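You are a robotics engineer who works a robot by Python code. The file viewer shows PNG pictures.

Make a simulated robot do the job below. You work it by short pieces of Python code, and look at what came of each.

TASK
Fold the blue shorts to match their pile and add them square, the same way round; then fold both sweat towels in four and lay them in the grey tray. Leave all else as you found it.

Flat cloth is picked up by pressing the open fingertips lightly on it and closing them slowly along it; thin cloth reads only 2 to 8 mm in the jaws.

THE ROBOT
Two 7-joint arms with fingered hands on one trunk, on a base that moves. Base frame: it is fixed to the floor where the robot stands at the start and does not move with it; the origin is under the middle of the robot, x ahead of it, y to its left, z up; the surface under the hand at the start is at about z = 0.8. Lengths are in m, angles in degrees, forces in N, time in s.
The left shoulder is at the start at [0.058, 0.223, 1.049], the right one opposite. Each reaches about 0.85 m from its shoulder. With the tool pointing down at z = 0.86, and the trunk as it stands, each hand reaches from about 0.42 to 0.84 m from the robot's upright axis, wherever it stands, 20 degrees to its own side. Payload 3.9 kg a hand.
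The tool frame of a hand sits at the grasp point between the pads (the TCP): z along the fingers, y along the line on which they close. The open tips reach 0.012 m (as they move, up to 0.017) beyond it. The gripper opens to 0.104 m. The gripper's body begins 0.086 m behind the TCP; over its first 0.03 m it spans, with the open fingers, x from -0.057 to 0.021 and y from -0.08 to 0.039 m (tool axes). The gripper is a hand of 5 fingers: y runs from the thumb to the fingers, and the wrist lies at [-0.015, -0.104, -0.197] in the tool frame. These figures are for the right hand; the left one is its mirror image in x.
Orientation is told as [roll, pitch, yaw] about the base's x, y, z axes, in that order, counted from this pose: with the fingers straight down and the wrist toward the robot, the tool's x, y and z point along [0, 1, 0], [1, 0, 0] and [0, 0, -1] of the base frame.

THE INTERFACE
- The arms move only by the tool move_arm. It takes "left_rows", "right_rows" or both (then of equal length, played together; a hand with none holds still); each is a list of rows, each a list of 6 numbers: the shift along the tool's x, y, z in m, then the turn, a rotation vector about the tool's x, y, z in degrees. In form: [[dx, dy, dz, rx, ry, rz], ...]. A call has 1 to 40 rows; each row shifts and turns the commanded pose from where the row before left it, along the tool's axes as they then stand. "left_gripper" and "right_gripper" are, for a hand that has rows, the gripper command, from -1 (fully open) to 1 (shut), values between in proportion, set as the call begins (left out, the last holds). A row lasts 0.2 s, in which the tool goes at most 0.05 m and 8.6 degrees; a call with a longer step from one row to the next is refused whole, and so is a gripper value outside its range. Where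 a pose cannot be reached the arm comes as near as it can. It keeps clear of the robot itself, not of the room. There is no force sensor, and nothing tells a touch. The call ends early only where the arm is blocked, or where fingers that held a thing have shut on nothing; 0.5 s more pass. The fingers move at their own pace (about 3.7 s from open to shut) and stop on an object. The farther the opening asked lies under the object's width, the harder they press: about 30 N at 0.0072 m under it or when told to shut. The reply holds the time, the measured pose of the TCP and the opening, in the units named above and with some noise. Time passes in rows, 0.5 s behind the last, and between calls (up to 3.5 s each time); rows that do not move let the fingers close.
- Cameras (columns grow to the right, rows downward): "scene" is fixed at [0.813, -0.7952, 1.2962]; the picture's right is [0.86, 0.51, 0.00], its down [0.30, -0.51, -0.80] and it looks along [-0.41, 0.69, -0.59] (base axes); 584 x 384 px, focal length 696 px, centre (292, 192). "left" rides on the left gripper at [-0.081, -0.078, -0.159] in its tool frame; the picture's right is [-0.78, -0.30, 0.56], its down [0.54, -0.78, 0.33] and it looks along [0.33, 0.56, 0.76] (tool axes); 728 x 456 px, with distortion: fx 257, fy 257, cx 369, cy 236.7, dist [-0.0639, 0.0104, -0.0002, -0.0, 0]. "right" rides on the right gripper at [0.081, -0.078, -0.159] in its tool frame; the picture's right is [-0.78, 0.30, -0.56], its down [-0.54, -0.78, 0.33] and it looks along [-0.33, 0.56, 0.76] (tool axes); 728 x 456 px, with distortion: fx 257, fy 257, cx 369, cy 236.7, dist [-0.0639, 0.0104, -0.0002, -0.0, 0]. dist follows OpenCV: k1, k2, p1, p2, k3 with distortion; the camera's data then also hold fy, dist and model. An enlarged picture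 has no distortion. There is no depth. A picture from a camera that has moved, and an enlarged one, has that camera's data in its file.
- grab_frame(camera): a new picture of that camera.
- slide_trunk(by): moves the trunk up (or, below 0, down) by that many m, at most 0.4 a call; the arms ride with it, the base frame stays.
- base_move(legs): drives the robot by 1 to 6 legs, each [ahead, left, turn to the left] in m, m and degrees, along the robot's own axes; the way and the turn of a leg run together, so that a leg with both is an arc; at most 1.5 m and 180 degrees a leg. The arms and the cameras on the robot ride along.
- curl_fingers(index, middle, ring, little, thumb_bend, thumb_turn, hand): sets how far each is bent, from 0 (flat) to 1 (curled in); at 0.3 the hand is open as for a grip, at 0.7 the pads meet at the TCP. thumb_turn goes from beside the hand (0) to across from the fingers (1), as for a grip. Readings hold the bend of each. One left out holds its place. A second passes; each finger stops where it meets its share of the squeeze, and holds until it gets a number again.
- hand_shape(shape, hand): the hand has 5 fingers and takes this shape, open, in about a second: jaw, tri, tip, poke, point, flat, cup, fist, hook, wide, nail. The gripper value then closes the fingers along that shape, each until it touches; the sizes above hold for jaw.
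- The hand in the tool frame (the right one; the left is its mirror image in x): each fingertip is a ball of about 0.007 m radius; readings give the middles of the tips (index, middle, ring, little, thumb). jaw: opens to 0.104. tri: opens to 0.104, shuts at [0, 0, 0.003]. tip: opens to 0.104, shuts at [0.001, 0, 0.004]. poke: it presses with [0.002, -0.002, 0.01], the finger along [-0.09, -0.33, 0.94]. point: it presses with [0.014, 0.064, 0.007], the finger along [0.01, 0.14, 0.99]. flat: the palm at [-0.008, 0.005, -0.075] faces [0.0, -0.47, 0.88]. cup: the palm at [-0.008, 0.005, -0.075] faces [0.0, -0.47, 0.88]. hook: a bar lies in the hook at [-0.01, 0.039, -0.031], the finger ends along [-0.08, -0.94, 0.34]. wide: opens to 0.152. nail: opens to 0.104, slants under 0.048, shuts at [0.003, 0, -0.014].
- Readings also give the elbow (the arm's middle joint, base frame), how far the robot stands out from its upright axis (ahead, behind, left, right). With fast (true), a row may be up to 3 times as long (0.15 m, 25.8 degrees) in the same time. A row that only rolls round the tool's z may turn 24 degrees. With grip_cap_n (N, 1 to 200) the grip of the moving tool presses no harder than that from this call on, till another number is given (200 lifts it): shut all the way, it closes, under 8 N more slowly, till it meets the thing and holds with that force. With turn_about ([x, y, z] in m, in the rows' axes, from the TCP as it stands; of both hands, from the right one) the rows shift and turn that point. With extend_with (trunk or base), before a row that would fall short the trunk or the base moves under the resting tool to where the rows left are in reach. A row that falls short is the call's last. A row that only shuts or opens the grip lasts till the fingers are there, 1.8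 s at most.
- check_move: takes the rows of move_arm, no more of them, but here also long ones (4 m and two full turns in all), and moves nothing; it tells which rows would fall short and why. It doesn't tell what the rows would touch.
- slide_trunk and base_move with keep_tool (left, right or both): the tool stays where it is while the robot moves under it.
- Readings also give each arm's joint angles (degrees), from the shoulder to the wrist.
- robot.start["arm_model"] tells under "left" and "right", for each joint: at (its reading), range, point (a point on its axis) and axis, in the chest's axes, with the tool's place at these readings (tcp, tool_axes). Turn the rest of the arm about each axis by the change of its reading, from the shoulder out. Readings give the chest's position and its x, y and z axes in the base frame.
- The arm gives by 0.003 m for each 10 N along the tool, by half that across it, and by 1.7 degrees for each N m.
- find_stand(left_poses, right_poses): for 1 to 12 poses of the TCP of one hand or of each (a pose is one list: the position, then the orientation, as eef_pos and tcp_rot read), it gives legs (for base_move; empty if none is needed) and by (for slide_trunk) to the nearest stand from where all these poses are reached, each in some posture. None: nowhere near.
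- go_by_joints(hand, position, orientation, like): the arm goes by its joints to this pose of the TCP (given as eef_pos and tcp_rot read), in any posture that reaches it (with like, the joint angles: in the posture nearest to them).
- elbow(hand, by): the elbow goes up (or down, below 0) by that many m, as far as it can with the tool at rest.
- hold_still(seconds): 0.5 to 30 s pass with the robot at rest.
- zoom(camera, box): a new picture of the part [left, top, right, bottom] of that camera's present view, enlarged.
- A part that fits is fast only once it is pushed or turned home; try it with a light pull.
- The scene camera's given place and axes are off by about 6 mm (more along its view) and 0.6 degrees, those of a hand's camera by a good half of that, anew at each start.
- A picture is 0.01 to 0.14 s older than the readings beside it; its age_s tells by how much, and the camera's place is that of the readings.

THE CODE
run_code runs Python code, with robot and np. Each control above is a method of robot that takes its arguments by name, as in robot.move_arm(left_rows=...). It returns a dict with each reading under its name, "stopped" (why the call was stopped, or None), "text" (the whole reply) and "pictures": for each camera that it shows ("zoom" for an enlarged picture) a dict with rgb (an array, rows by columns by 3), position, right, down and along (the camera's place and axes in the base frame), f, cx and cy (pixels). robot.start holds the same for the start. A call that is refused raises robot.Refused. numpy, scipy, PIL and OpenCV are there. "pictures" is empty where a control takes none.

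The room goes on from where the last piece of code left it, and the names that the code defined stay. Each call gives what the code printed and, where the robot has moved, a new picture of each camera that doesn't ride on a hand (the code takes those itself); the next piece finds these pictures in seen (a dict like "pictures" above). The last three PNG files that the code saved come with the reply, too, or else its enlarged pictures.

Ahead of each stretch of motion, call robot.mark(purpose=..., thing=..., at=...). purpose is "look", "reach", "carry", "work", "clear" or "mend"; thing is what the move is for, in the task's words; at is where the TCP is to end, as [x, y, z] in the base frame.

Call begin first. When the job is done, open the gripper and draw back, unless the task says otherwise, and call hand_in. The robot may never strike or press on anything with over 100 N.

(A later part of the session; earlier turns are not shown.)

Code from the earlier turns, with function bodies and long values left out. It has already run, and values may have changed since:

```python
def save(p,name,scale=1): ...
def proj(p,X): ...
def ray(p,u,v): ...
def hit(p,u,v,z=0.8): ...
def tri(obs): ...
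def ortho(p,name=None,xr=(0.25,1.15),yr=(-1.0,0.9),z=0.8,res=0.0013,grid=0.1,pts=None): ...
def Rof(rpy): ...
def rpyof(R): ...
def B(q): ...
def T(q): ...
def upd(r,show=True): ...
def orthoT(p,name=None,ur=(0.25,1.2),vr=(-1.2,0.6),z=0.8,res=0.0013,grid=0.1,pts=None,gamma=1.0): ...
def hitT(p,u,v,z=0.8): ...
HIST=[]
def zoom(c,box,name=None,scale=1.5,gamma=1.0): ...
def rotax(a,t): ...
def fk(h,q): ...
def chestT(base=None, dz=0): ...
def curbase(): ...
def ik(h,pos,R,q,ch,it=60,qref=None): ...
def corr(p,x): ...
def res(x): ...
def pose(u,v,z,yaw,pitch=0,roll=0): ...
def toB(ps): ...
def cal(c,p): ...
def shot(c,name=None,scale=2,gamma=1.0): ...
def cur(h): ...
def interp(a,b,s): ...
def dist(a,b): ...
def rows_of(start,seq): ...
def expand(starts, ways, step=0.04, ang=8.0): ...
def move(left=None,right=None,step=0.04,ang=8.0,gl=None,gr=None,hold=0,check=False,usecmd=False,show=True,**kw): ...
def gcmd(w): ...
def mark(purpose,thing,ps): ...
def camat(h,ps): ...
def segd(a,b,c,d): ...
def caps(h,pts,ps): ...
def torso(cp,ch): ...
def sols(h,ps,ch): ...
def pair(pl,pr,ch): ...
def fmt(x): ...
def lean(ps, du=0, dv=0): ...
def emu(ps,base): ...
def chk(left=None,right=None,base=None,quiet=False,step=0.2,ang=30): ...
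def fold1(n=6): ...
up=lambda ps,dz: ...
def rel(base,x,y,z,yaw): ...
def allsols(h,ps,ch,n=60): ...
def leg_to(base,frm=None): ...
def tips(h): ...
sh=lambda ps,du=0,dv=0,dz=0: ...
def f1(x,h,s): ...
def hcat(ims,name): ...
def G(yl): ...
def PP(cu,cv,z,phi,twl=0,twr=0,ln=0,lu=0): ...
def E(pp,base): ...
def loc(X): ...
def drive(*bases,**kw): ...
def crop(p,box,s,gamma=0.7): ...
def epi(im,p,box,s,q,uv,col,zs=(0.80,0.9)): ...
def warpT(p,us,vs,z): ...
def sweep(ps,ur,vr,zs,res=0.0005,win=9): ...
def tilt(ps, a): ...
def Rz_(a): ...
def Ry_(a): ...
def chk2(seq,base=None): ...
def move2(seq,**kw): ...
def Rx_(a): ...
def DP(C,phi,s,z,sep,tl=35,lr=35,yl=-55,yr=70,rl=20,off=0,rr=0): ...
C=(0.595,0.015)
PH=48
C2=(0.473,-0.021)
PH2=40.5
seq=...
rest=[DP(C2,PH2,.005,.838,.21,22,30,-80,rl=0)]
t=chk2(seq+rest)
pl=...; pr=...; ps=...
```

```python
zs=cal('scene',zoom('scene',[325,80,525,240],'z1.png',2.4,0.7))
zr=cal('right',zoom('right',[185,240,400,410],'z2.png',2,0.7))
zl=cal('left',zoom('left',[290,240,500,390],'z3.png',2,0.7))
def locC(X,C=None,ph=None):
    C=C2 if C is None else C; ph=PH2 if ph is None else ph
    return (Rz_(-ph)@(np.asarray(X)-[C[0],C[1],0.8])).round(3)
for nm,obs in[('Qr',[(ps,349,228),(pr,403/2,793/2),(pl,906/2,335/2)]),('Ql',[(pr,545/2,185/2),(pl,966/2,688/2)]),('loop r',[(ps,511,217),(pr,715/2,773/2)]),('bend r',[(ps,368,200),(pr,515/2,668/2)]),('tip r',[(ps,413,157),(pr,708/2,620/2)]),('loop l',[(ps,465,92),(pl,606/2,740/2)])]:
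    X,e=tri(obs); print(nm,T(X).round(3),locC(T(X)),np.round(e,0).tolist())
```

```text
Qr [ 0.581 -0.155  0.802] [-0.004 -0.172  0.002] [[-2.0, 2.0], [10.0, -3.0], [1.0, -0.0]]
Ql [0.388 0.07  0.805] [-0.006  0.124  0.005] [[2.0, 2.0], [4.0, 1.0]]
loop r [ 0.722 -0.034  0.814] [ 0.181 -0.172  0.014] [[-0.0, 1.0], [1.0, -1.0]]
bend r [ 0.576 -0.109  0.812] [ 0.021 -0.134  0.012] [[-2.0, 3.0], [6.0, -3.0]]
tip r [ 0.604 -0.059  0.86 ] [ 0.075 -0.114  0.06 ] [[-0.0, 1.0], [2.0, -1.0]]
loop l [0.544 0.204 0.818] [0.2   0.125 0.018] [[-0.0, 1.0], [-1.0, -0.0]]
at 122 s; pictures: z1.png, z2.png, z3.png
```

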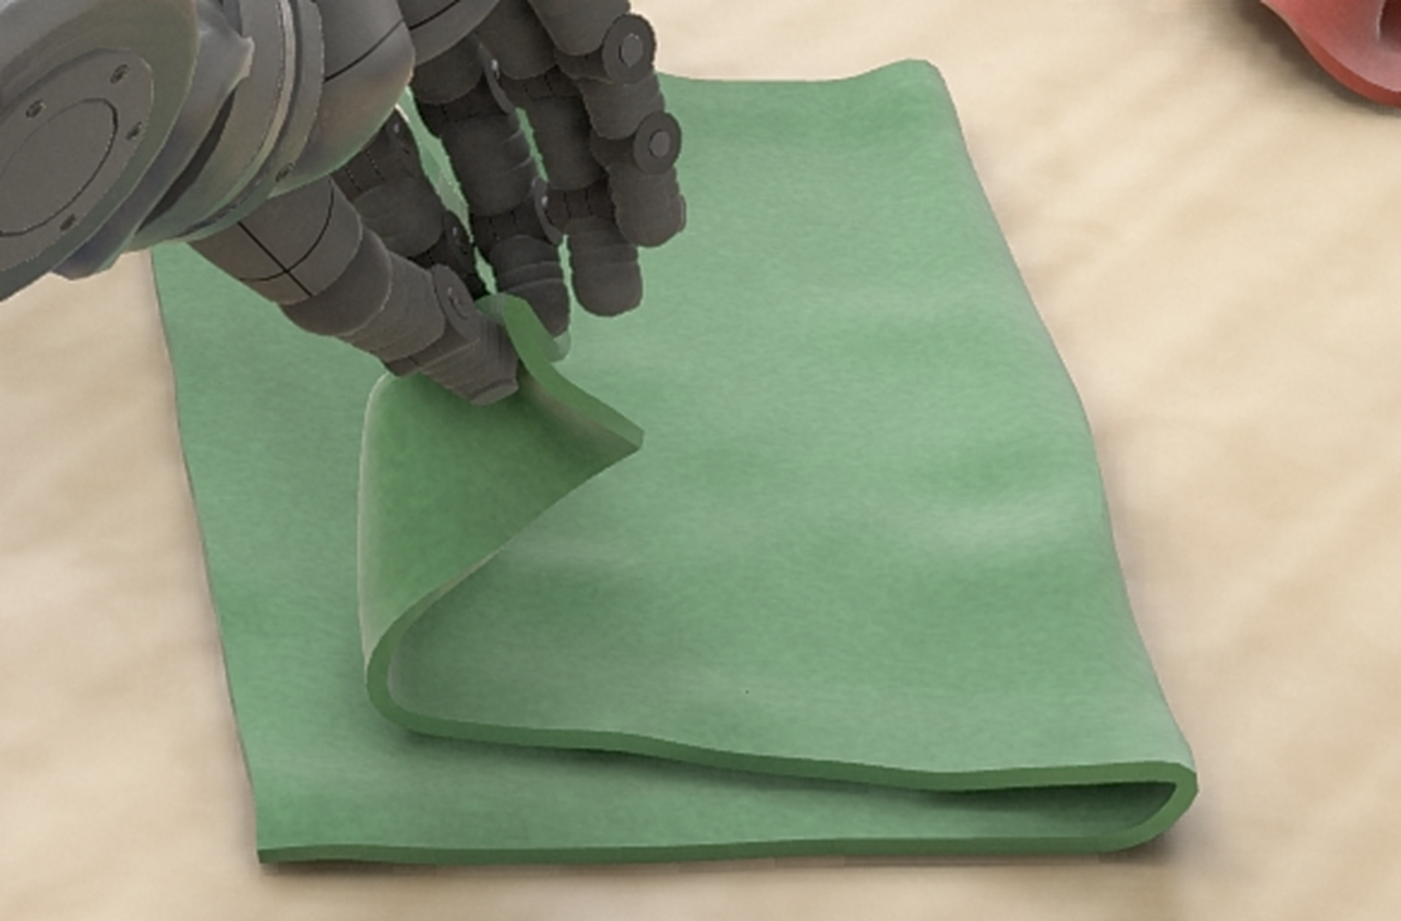

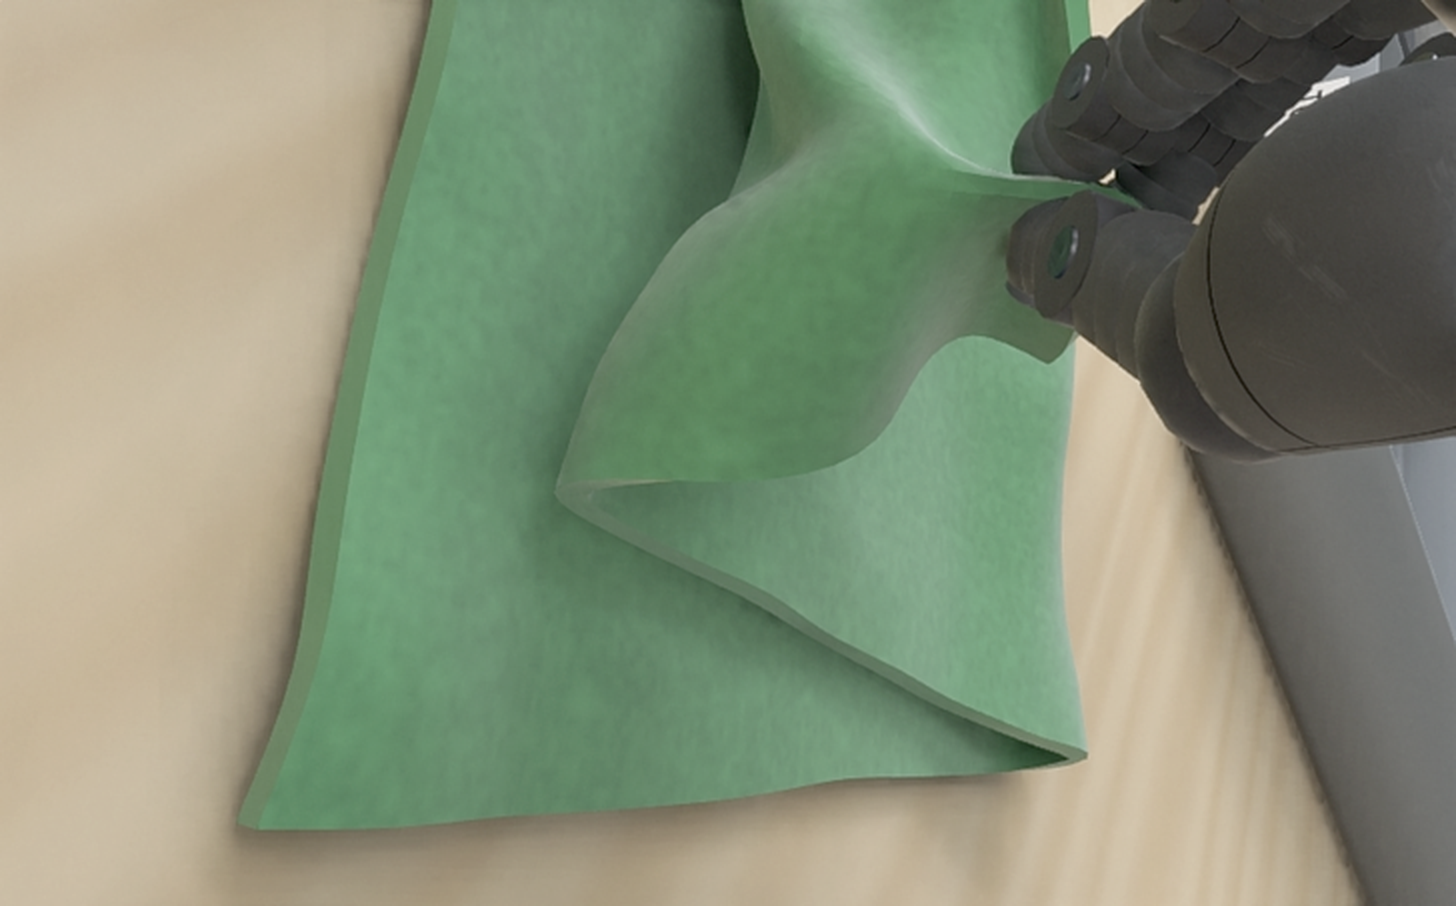

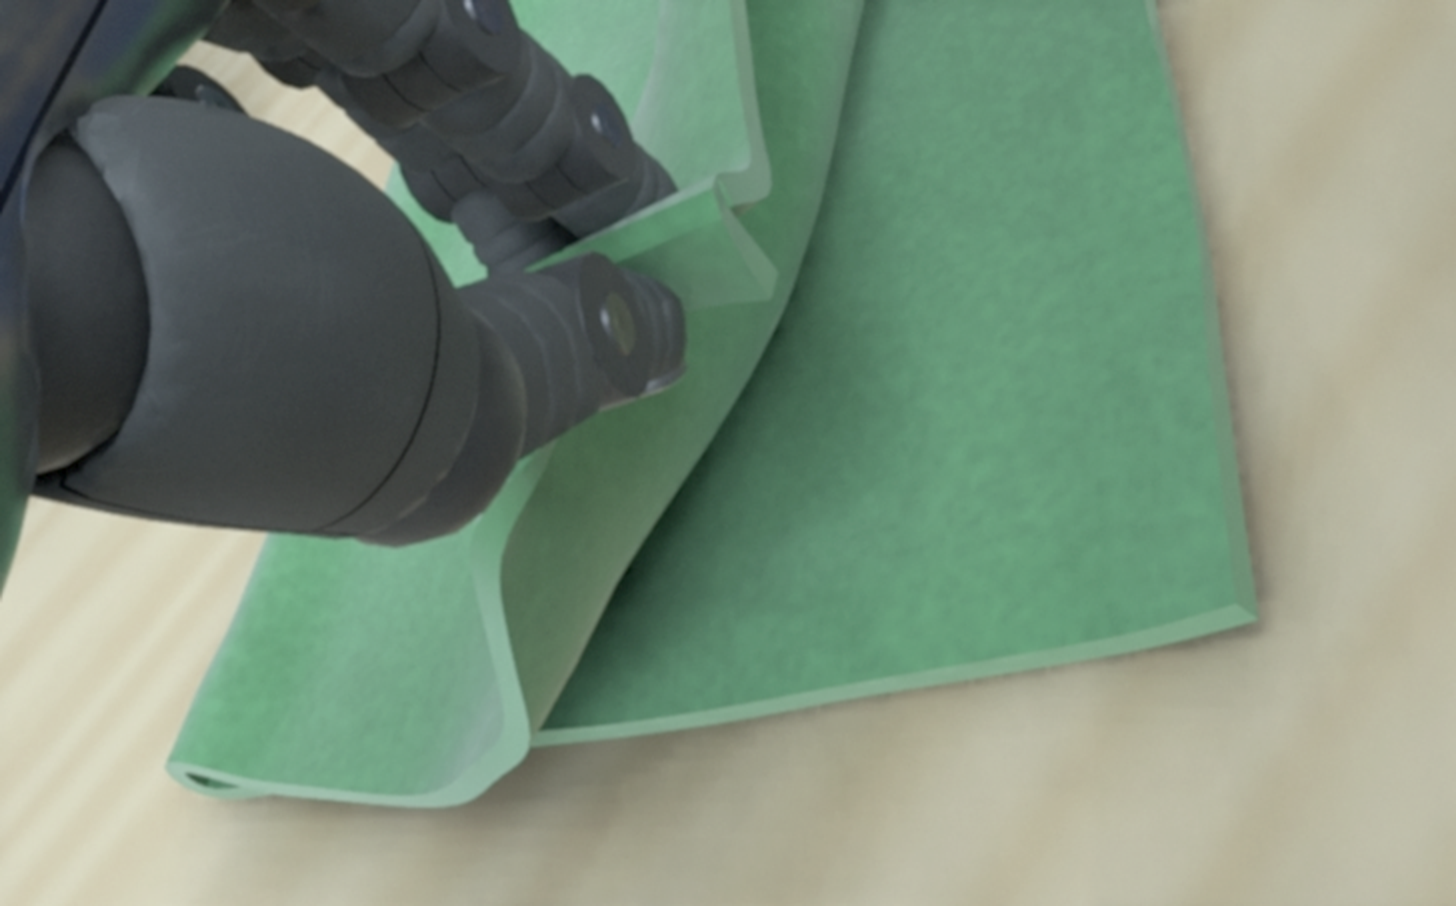

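```python
seq=[DP(C2,PH2,.11,.965,.21,28,35,-75,rl=3,off=-.005),DP(C2,PH2,.215,1.015,.21,32,38,-70,rl=6,off=-.008),DP(C2,PH2,.228,.995,.21,32,38,-70,rl=6,off=-.008),
     DP(C2,PH2,.16,.968,.21,31,37,-72,rl=5,off=-.008),DP(C2,PH2,.09,.925,.21,28,35,-75,rl=3,off=-.008),DP(C2,PH2,.03,.868,.21,25,30,-78,rl=0,off=-.008)]
rest=[DP(C2,PH2,.005,.838,.21,22,25,-80,rl=0,off=-.008)]
t=chk2(seq+rest); print(t)
if t.startswith('every'):
    mark('mend','green towel',rest[0][1])
    move2(seq,step=0.022,ang=5,usecmd=True)
    pl=shot('left','left.png',gamma=0.7); pr=shot('right','right.png',gamma=0.7); ps=shot('scene')
    zs=cal('scene',zoom('scene',[325,80,565,240],'z1.png',2.4,0.7))
```

```text
every row is in reach
t 127.7 stopped None base [0.0802, -0.1565, 16.9] trunk [-0.174, 0.218]
  left T [0.4309 0.0711 0.87  ] [ -0.3 -24.9 -37.4] w 0.0 q [82.2, 64.1, -80.9, 137.3, 62.0, -30.7, 20.7] elb [0.08 0.4  1.  ]
  right T [ 0.5682 -0.0883  0.8673] [-29.6 -17.8 117.4] w 0.0 q [59.0, 67.7, -51.4, 125.0, 98.8, -39.3, -55.8] elb [ 0.47 -0.55  0.97]
   err left [-2.  -1.2  2. ] mm 0.3 deg
   err right [-1.  -0.8 -0.7] mm 0.1 deg
at 128 s; pictures: scene, left.png, right.png, z1.png
```

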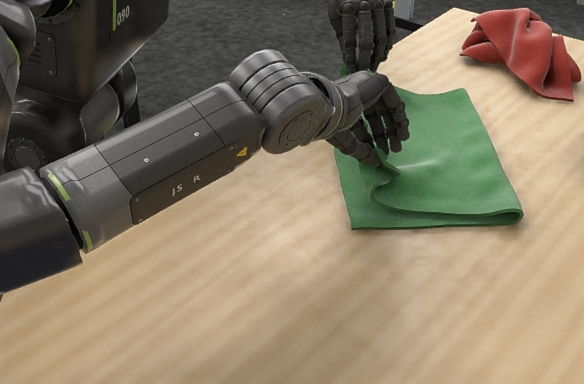

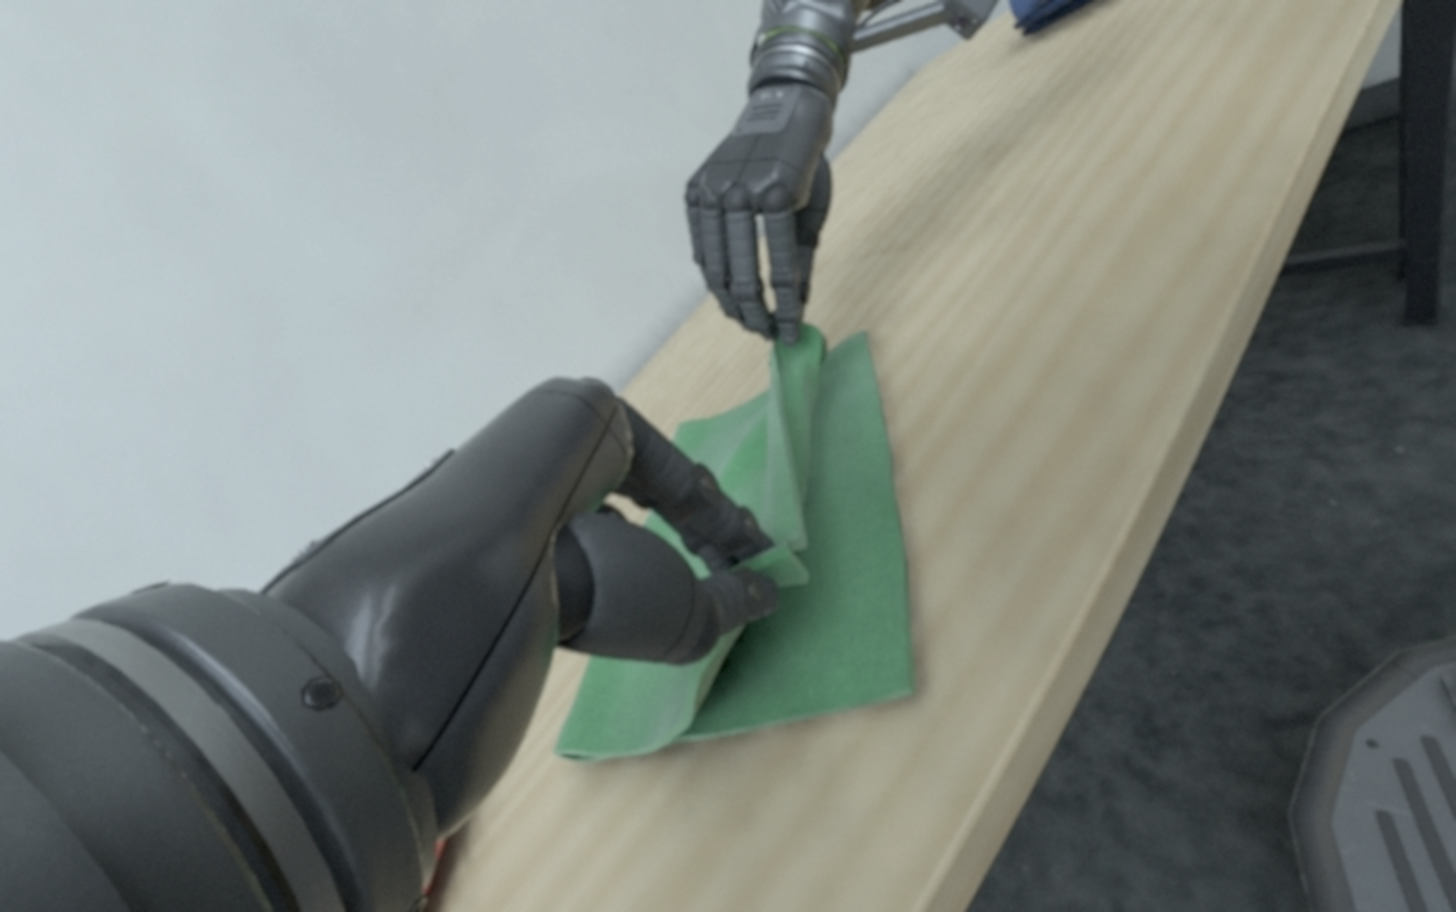

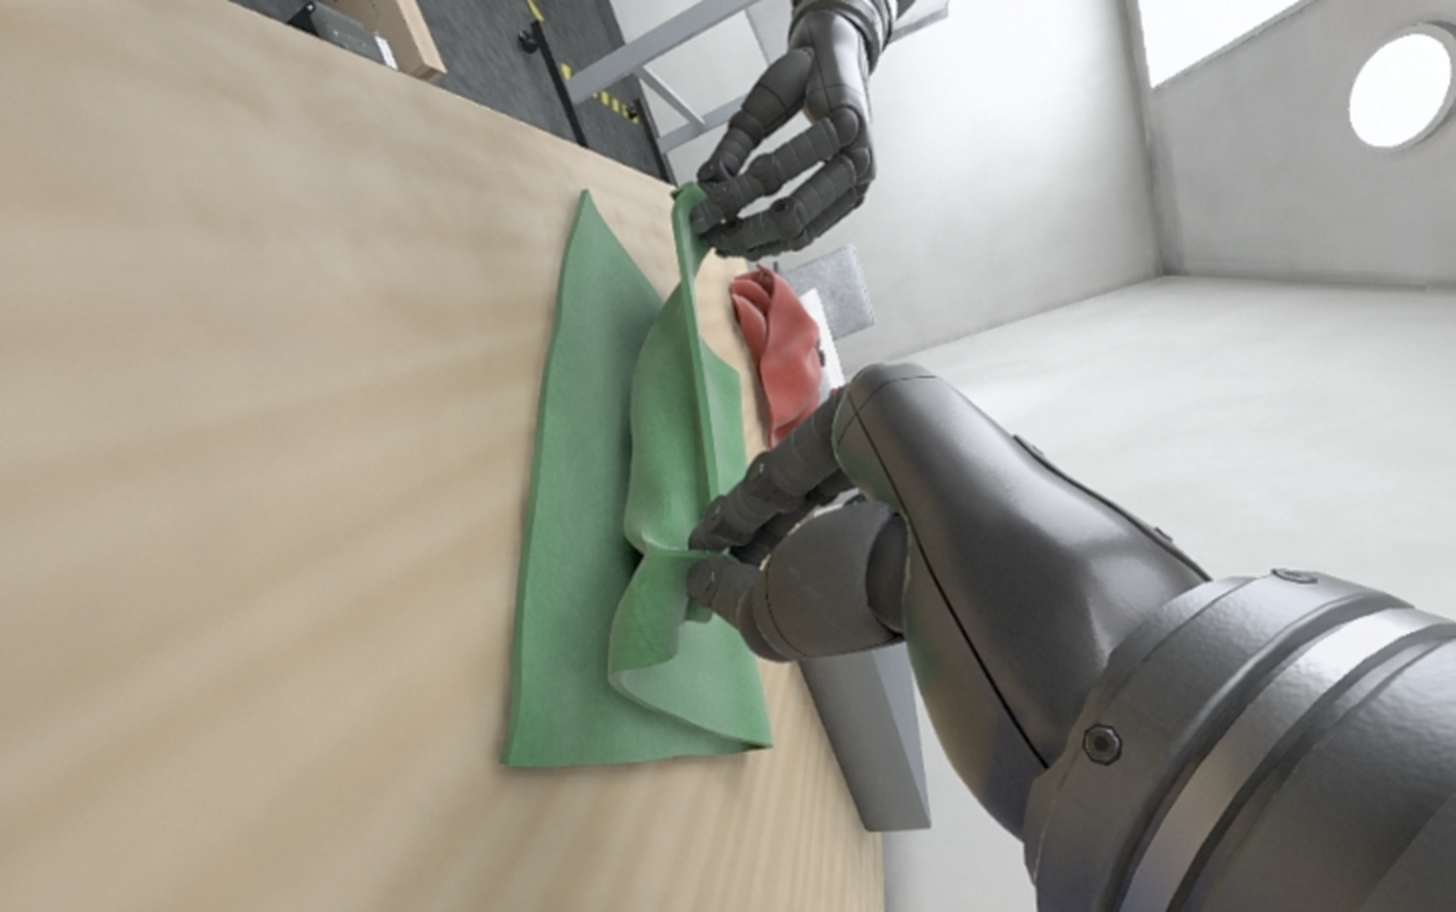

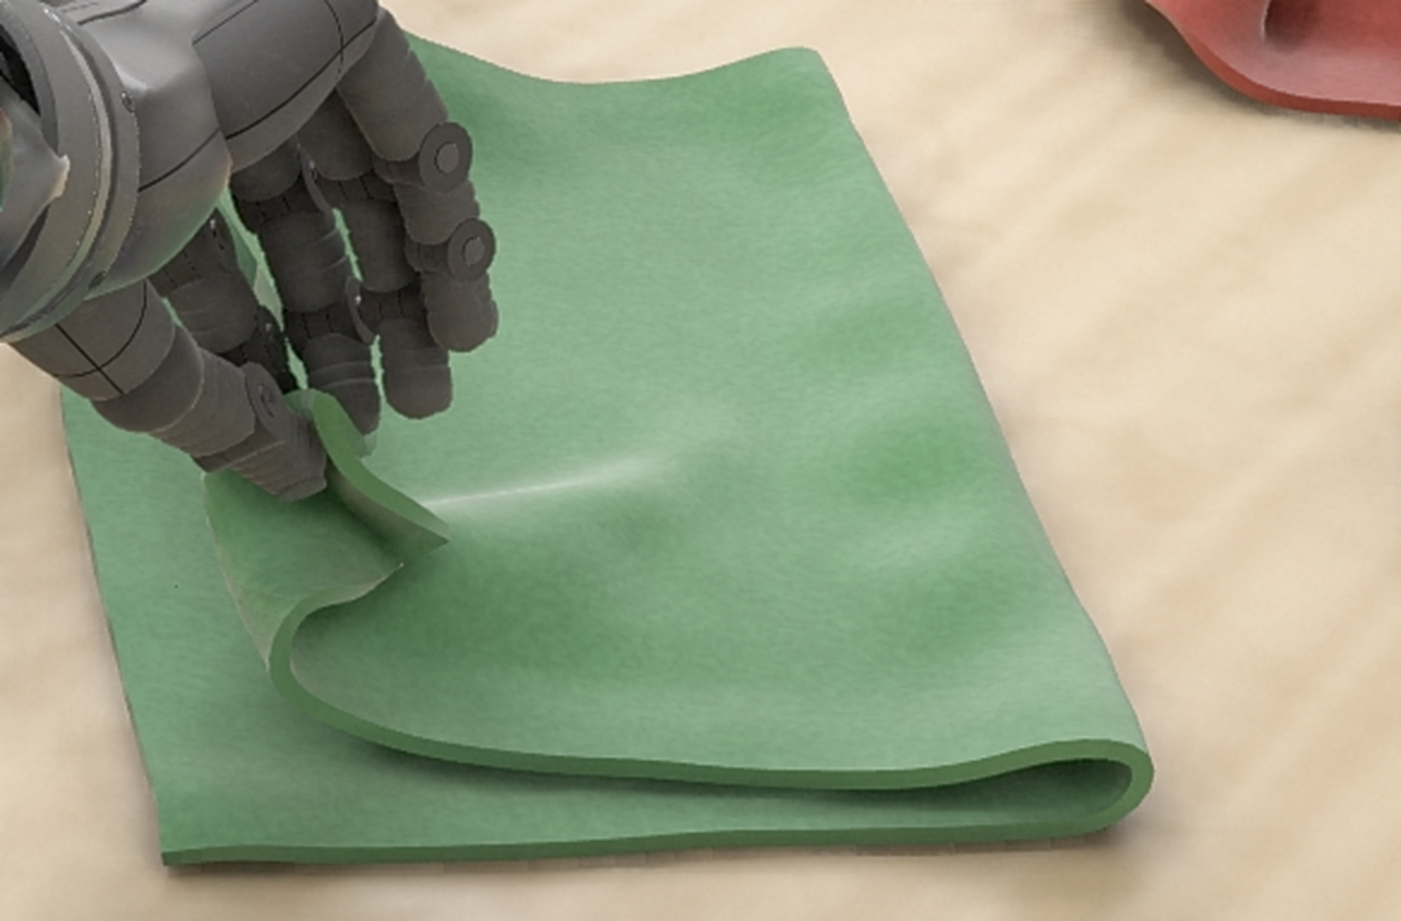

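```python
ps=shot('scene','s.png'); pl=shot('left','l.png'); pr=shot('right','r.png')
print(cur('left'),cur('right'))
```

```text
(array([0.43086254, 0.07107046, 0.87      ]), array([[ 0.60911882,  0.72056903,  0.33129222],
       [ 0.79306475, -0.55091662, -0.259883  ],
       [-0.00474925,  0.42103581, -0.90703158]])) (array([ 0.56815008, -0.08827167,  0.8673    ]), array([[-0.84143917, -0.43816974,  0.31620785],
       [-0.26608507,  0.84531512,  0.46329373],
       [-0.47029657,  0.3056953 , -0.82787168]]))
at 128 s; pictures: s.png, l.png, r.png
```

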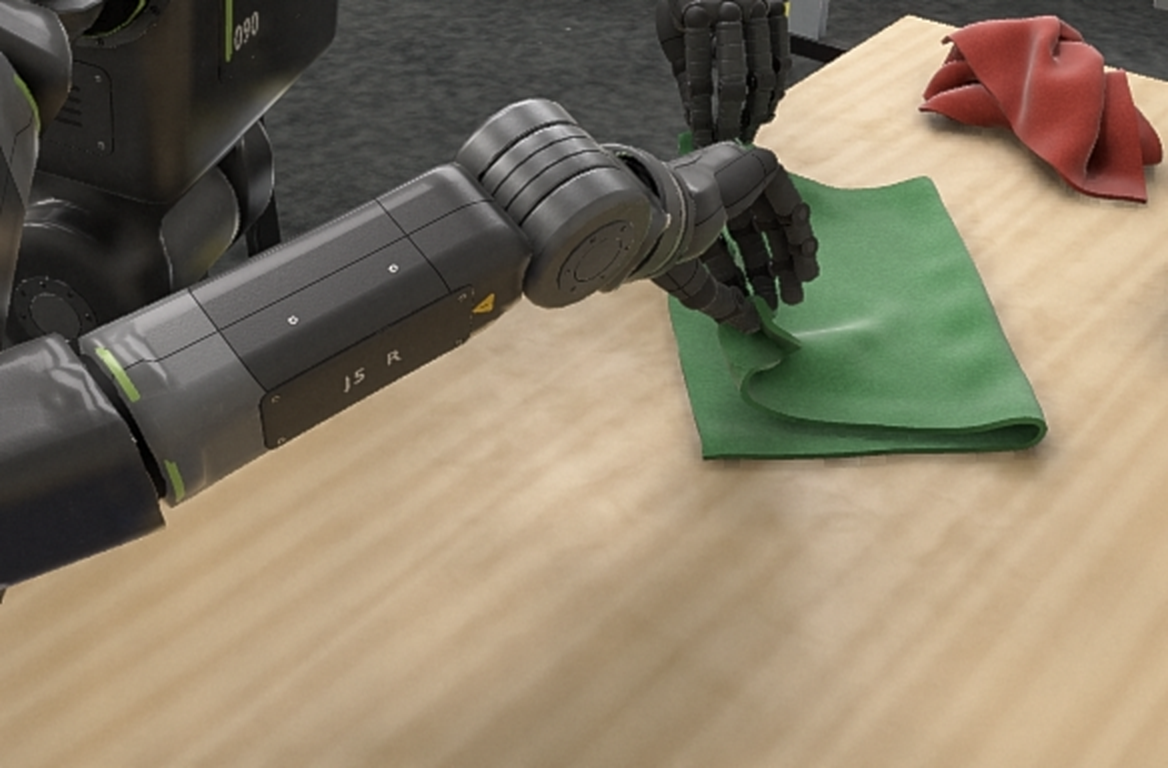

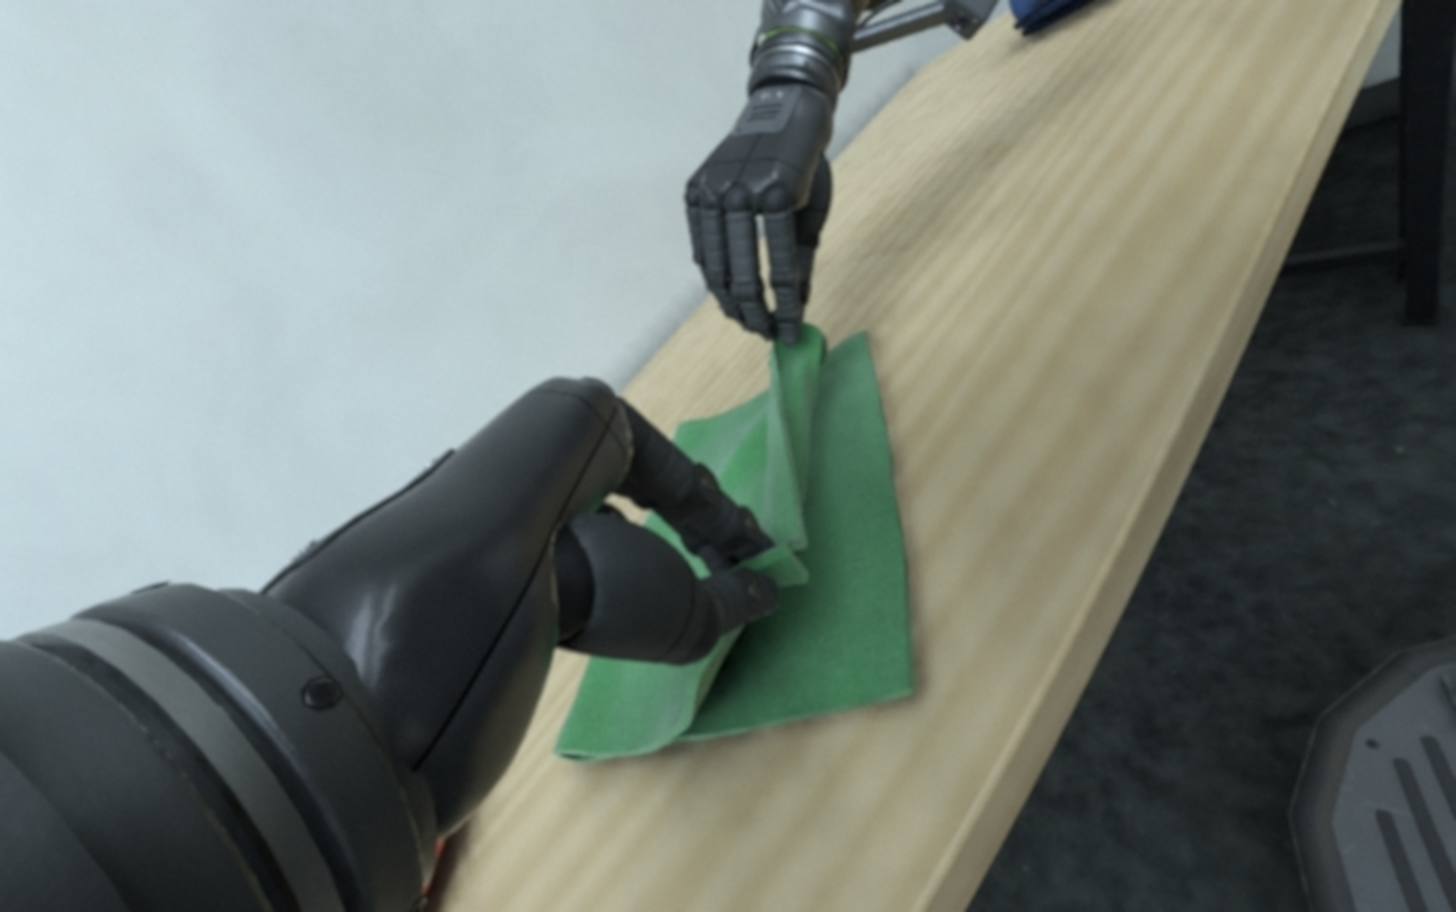

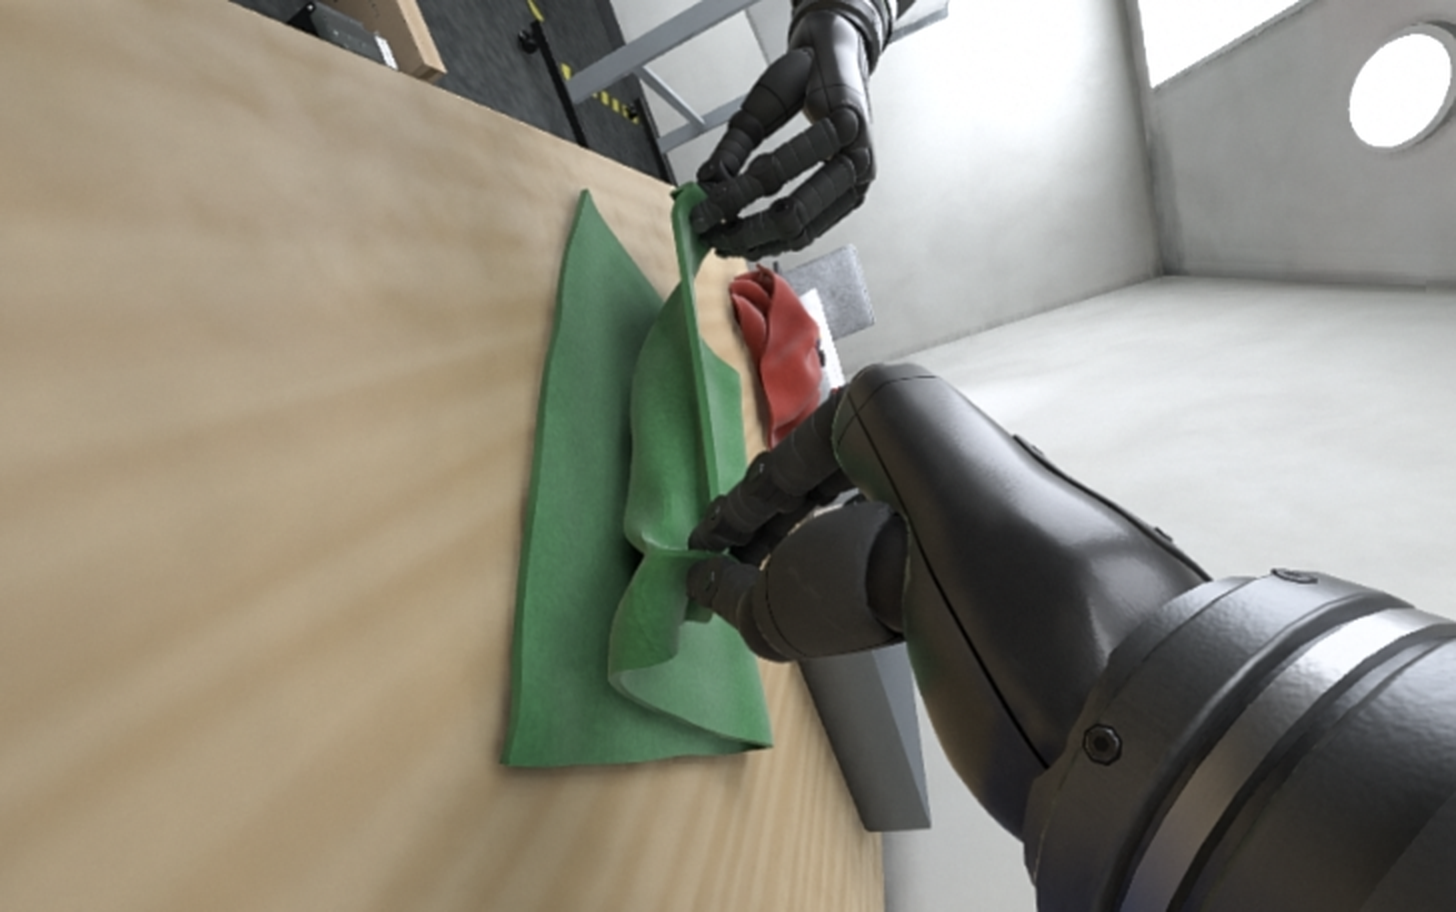

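```python
X,e=tri([(ps,1046/2,428/2),(pr,772/2,746/2)]); print('crease right',locC(T(X)),e)
X,e=tri([(ps,932/2,180/2),(pl,557/2,750/2)]); print('crease left',locC(T(X)),e)
X,e=tri([(ps,703/2,457/2),(pr,503/2,765/2),(pl,868/2,331/2)]); print('Qr',locC(T(X)),T(X),e)
X,e=tri([(pr,584/2,190/2),(pl,914/2,694/2)]); print('Ql',locC(T(X)),T(X),e)
zs=cal('scene',zoom('scene',[320,60,540,240],'zs.png',scale=2,gamma=0.8))
zr=zoom('right',[240,200,440,400],'zr.png',scale=2,gamma=0.8)
zl=zoom('left',[270,200,470,400],'zl.png',scale=2,gamma=0.8)
```

```text
crease right [ 0.196 -0.167  0.016] [array([-0.1,  0.7]), array([ 0.5, -0.4])]
crease left [0.202 0.127 0.02 ] [array([-0.4,  0.6]), array([-1.,  0.])]
Qr [-0.002 -0.173  0.002] [ 0.58387524 -0.15380397  0.80248984] [array([-1.9,  2.3]), array([ 8. , -2.2]), array([0.9, 0.3])]
Ql [-0.006  0.125  0.004] [0.38675535 0.07019787 0.80433062] [array([2. , 1.5]), array([3.8, 0.7])]
at 128 s; pictures: zs.png, zr.png, zl.png
```

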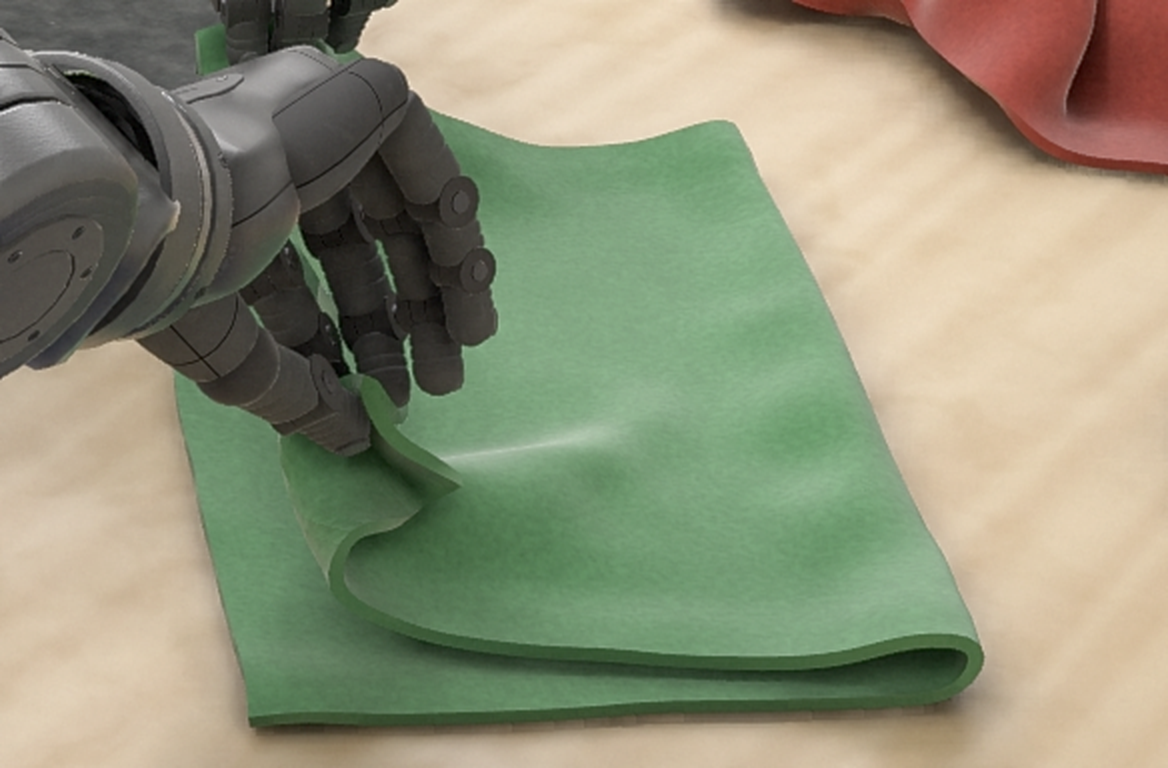

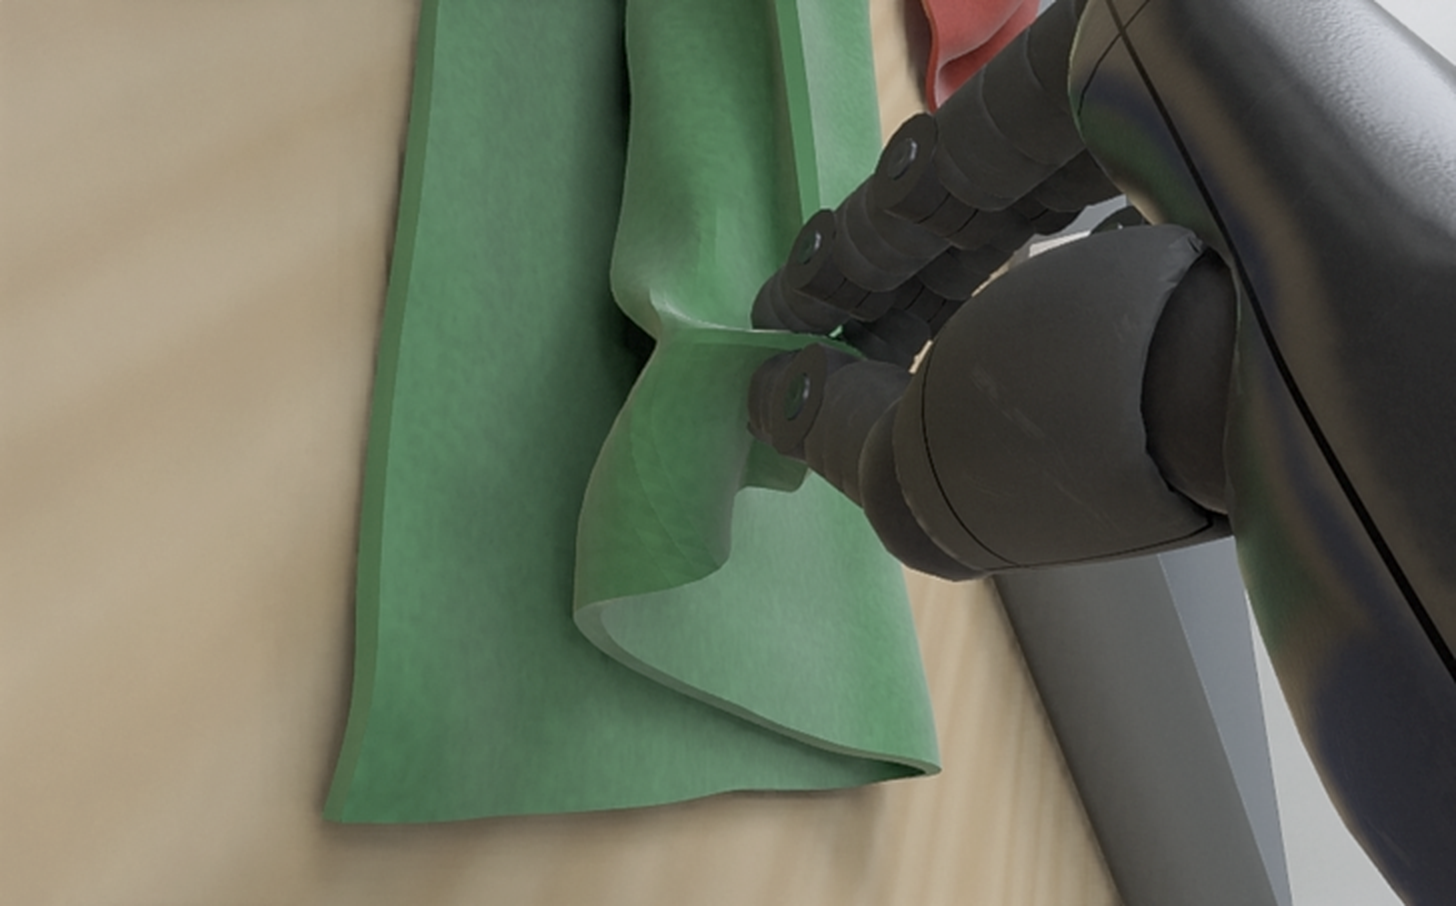

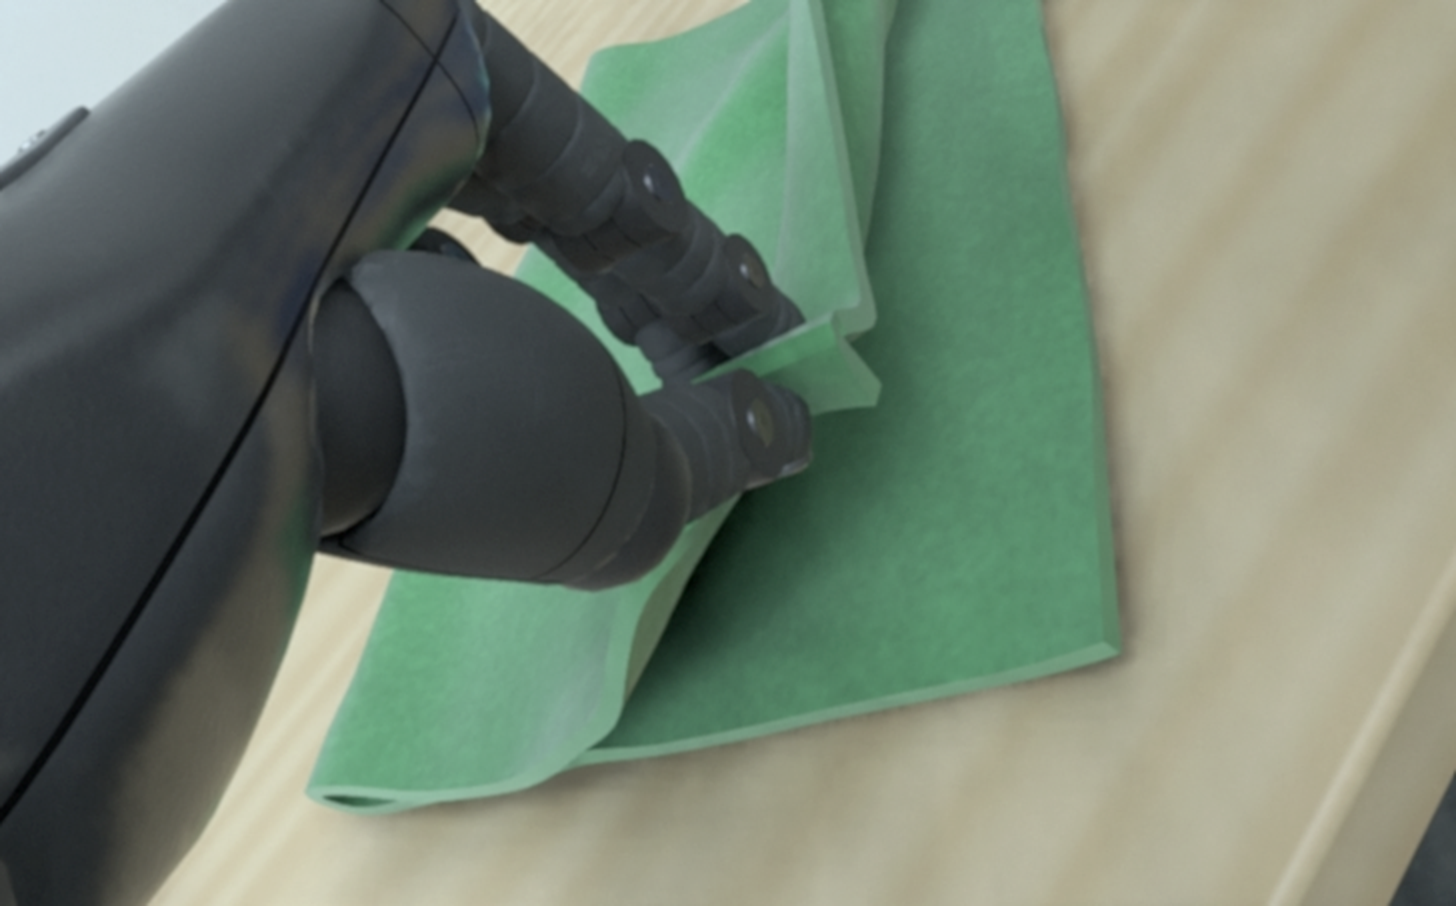

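```python
print(zs['rgb'].shape,zr['rgb'].shape)
zrc=cal('right',zr); zlc=cal('left',zl)
A=np.array([(252,722),(600,713),(900,700),(955,688),(975,660),(945,641),(800,663),(600,660),(450,640),(380,618),(338,585),(348,548),(380,535),(420,512),(460,487)])/2
Bq=np.array([(940,770),(800,737),(700,697),(610,650),(580,612),(600,600),(700,580),(728,560),(735,490),(803,488)])/2
from scipy.interpolate import interp1d
def dens(Pp,n=400):
    d=np.r_[0,np.cumsum(np.linalg.norm(np.diff(Pp,axis=0),axis=1))]; return interp1d(d,Pp,axis=0)(np.linspace(0,d[-1],n))
for a,b in [((460,487),(803,488)),((420,512),(735,490)),((420,512),(728,560)),((338,585),(580,612)),((975,660),(936,770)),((252,722),(328,818))]:
    X,e=tri([(zs,a[0]/2,a[1]/2),(zrc,b[0]/2,b[1]/2)]); print(a,b,locC(T(X)),e)
```

```text
(384, 584, 3) (453, 728, 3)
(460, 487) (803, 488) [ 0.061 -0.122  0.042] [array([-0.4,  2. ]), array([ 2.4, -1.8])]
(420, 512) (735, 490) [ 0.051 -0.122  0.034] [array([-0.9,  3.3]), array([ 4.3, -3. ])]
(420, 512) (728, 560) [ 0.047 -0.134  0.038] [array([-3.3, 10. ]), array([13.6, -9.2])]
(338, 585) (580, 612) [ 0.024 -0.144  0.022] [array([-4. ,  8.3]), array([14.1, -8.4])]
(975, 660) (936, 770) [ 0.195 -0.168  0.016] [array([-0.1,  0.7]), array([ 0.6, -0.5])]
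(252, 722) (328, 818) [-0.001 -0.172 -0.   ] [array([-4.6,  5.8]), array([15.2, -8. ])]
at 128 s; pictures: none, as the robot has not moved
```

```python
g=list(globals().items())
for k,v in g[-90:]:
    try:
        if isinstance(v,list) and len(v)>0 and isinstance(v[0],tuple) and isinstance(v[0][0],tuple):
            print(k,[ (locC(s[0][0]).tolist(),locC(s[1][0]).tolist()) for s in v])
    except Exception as e: pass
print([k for k,v in g[-60:]])
for c,p in HIST[-16:]: print(c,locC(T(p['position'])))
```

```text
W [([0.228, -0.363, 0.02], [-0.007, -0.016, 0.024]), ([0.197, -0.399, 0.065], [-0.058, -0.076, 0.098]), ([0.156, -0.445, 0.119], [-0.124, -0.153, 0.185]), ([0.116, -0.491, 0.142], [-0.19, -0.23, 0.222]), ([0.075, -0.537, 0.128], [-0.255, -0.307, 0.197]), ([0.035, -0.583, 0.086], [-0.321, -0.384, 0.126]), ([0.012, -0.61, 0.042], [-0.359, -0.429, 0.053])]
seq [([0.11, 0.1, 0.165], [0.11, -0.11, 0.165]), ([0.215, 0.097, 0.215], [0.215, -0.113, 0.215]), ([0.228, 0.097, 0.195], [0.228, -0.113, 0.195]), ([0.16, 0.097, 0.168], [0.16, -0.113, 0.168]), ([0.09, 0.097, 0.125], [0.09, -0.113, 0.125]), ([0.03, 0.097, 0.068], [0.03, -0.113, 0.068])]
rest [([0.005, 0.097, 0.038], [0.005, -0.113, 0.038])]
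['B3', 'tw', 'seq', 'sc', 'ims', 'Apose', 'Cp', 'rest', 't', 'loc', 'ln', 'zr2', 'ZG', 'ZR', 'crop', 'epi', 'CG', 'box', 's', 'k', 'q', 'E1', 'E2', 'p32', 'p7', 'l0', 'B4', 'lp', 'rp', 'lm', 'zl2', 'ndi', 'warpT', 'sweep', 'us', 'Hm', 'Sc', 'tilt', 'Lc', 'Rc', 'Rz_', 'Ry_', 'DP', 'chk2', 'move2', 'C', 'phi', 'tl', 'Rx_', 'PH', 'C2', 'PH2', 'kw', 'locC', 'inspect', 'zrc', 'zlc', 'Bq', 'interp1d', 'dens']
right [-0.061 -0.247  0.558]
left [-0.069  0.163  0.582]
right [-0.061 -0.247  0.558]
scene [-0.094 -0.783  0.501]
left [0.064 0.185 0.305]
right [ 0.066 -0.231  0.277]
scene [-0.094 -0.783  0.501]
left [-0.067  0.225  0.195]
right [-0.127 -0.173  0.147]
scene [-0.094 -0.783  0.501]
left [-0.079  0.216  0.183]
right [-0.14  -0.18   0.136]
scene [-0.094 -0.783  0.501]
scene [-0.094 -0.783  0.501]
left [-0.079  0.216  0.183]
right [-0.14  -0.18   0.136]
at 128 s; pictures: none, as the robot has not moved
```

```python
old=list(seq)
def RP(s,z,ori,dz=0.005,off=-.008,sep=.21):
    l,r=DP(C2,PH2,s,.8+z,sep,off=off)
    return (l[0]+[0,0,dz],ori[0][1]),(r[0]-[0,0,dz],ori[1][1])
seqn=[RP(.11,.145,old[0],0.002),RP(.19,.205,old[1]),RP(.205,.20,old[2]),RP(.15,.153,old[3]),RP(.095,.10,old[4]),RP(.05,.056,old[5],0.004)]
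print(chk2(seqn,curbase()))
for s in seqn: print(locC(s[0][0]),locC(s[1][0]),s[0][1][:,2].round(2),s[1][1][:,2].round(2))
```

```text
every row is in reach
[0.11  0.097 0.147] [ 0.11  -0.113  0.143] [ 0.42 -0.3  -0.86] [ 0.37  0.51 -0.78]
[0.19  0.097 0.21 ] [ 0.19  -0.113  0.2  ] [ 0.52 -0.33 -0.79] [ 0.4   0.53 -0.75]
[0.205 0.097 0.205] [ 0.205 -0.113  0.195] [ 0.52 -0.33 -0.79] [ 0.4   0.53 -0.75]
[0.15  0.097 0.158] [ 0.15  -0.113  0.148] [ 0.49 -0.32 -0.81] [ 0.39  0.53 -0.76]
[0.095 0.097 0.105] [ 0.095 -0.113  0.095] [ 0.42 -0.3  -0.86] [ 0.37  0.51 -0.78]
[0.05  0.097 0.06 ] [ 0.05  -0.113  0.052] [ 0.34 -0.26 -0.91] [ 0.32  0.46 -0.83]
at 128 s; pictures: scene
```

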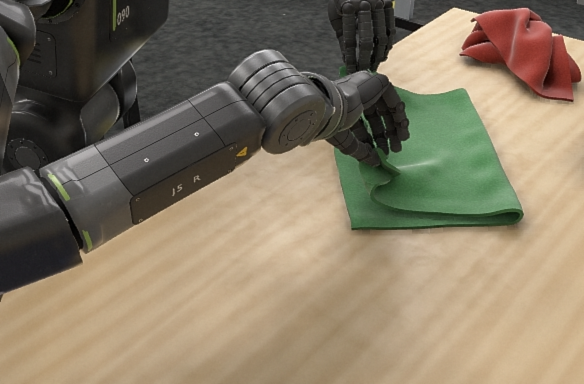

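```python
mark('mend','green sweat towel: roll the crease to the middle',seqn[-1][1])
move2(seqn,step=0.028,usecmd=True)
ps=shot('scene','s.png'); pl=shot('left','l.png'); pr=shot('right','r.png')
```

```text
t 132.0 stopped None base [0.0802, -0.1565, 16.9] trunk [-0.174, 0.218]
  left T [0.4455 0.0849 0.8616] [ -0.4 -24.7 -37.3] w 0.0 q [82.2, 63.6, -81.8, 133.1, 66.7, -28.8, 14.6] elb [0.08 0.4  1.  ]
  right T [ 0.5833 -0.0751  0.852 ] [-29.8 -17.8 117.5] w 0.0 q [58.7, 64.0, -52.7, 120.8, 97.6, -39.4, -58.1] elb [ 0.48 -0.54  0.96]
   err left [-2.5 -0.4  1.6] mm 0.5 deg
   err right [-1.1 -0.7 -0. ] mm 0.3 deg
at 132 s; pictures: scene, s.png, l.png, r.png
```

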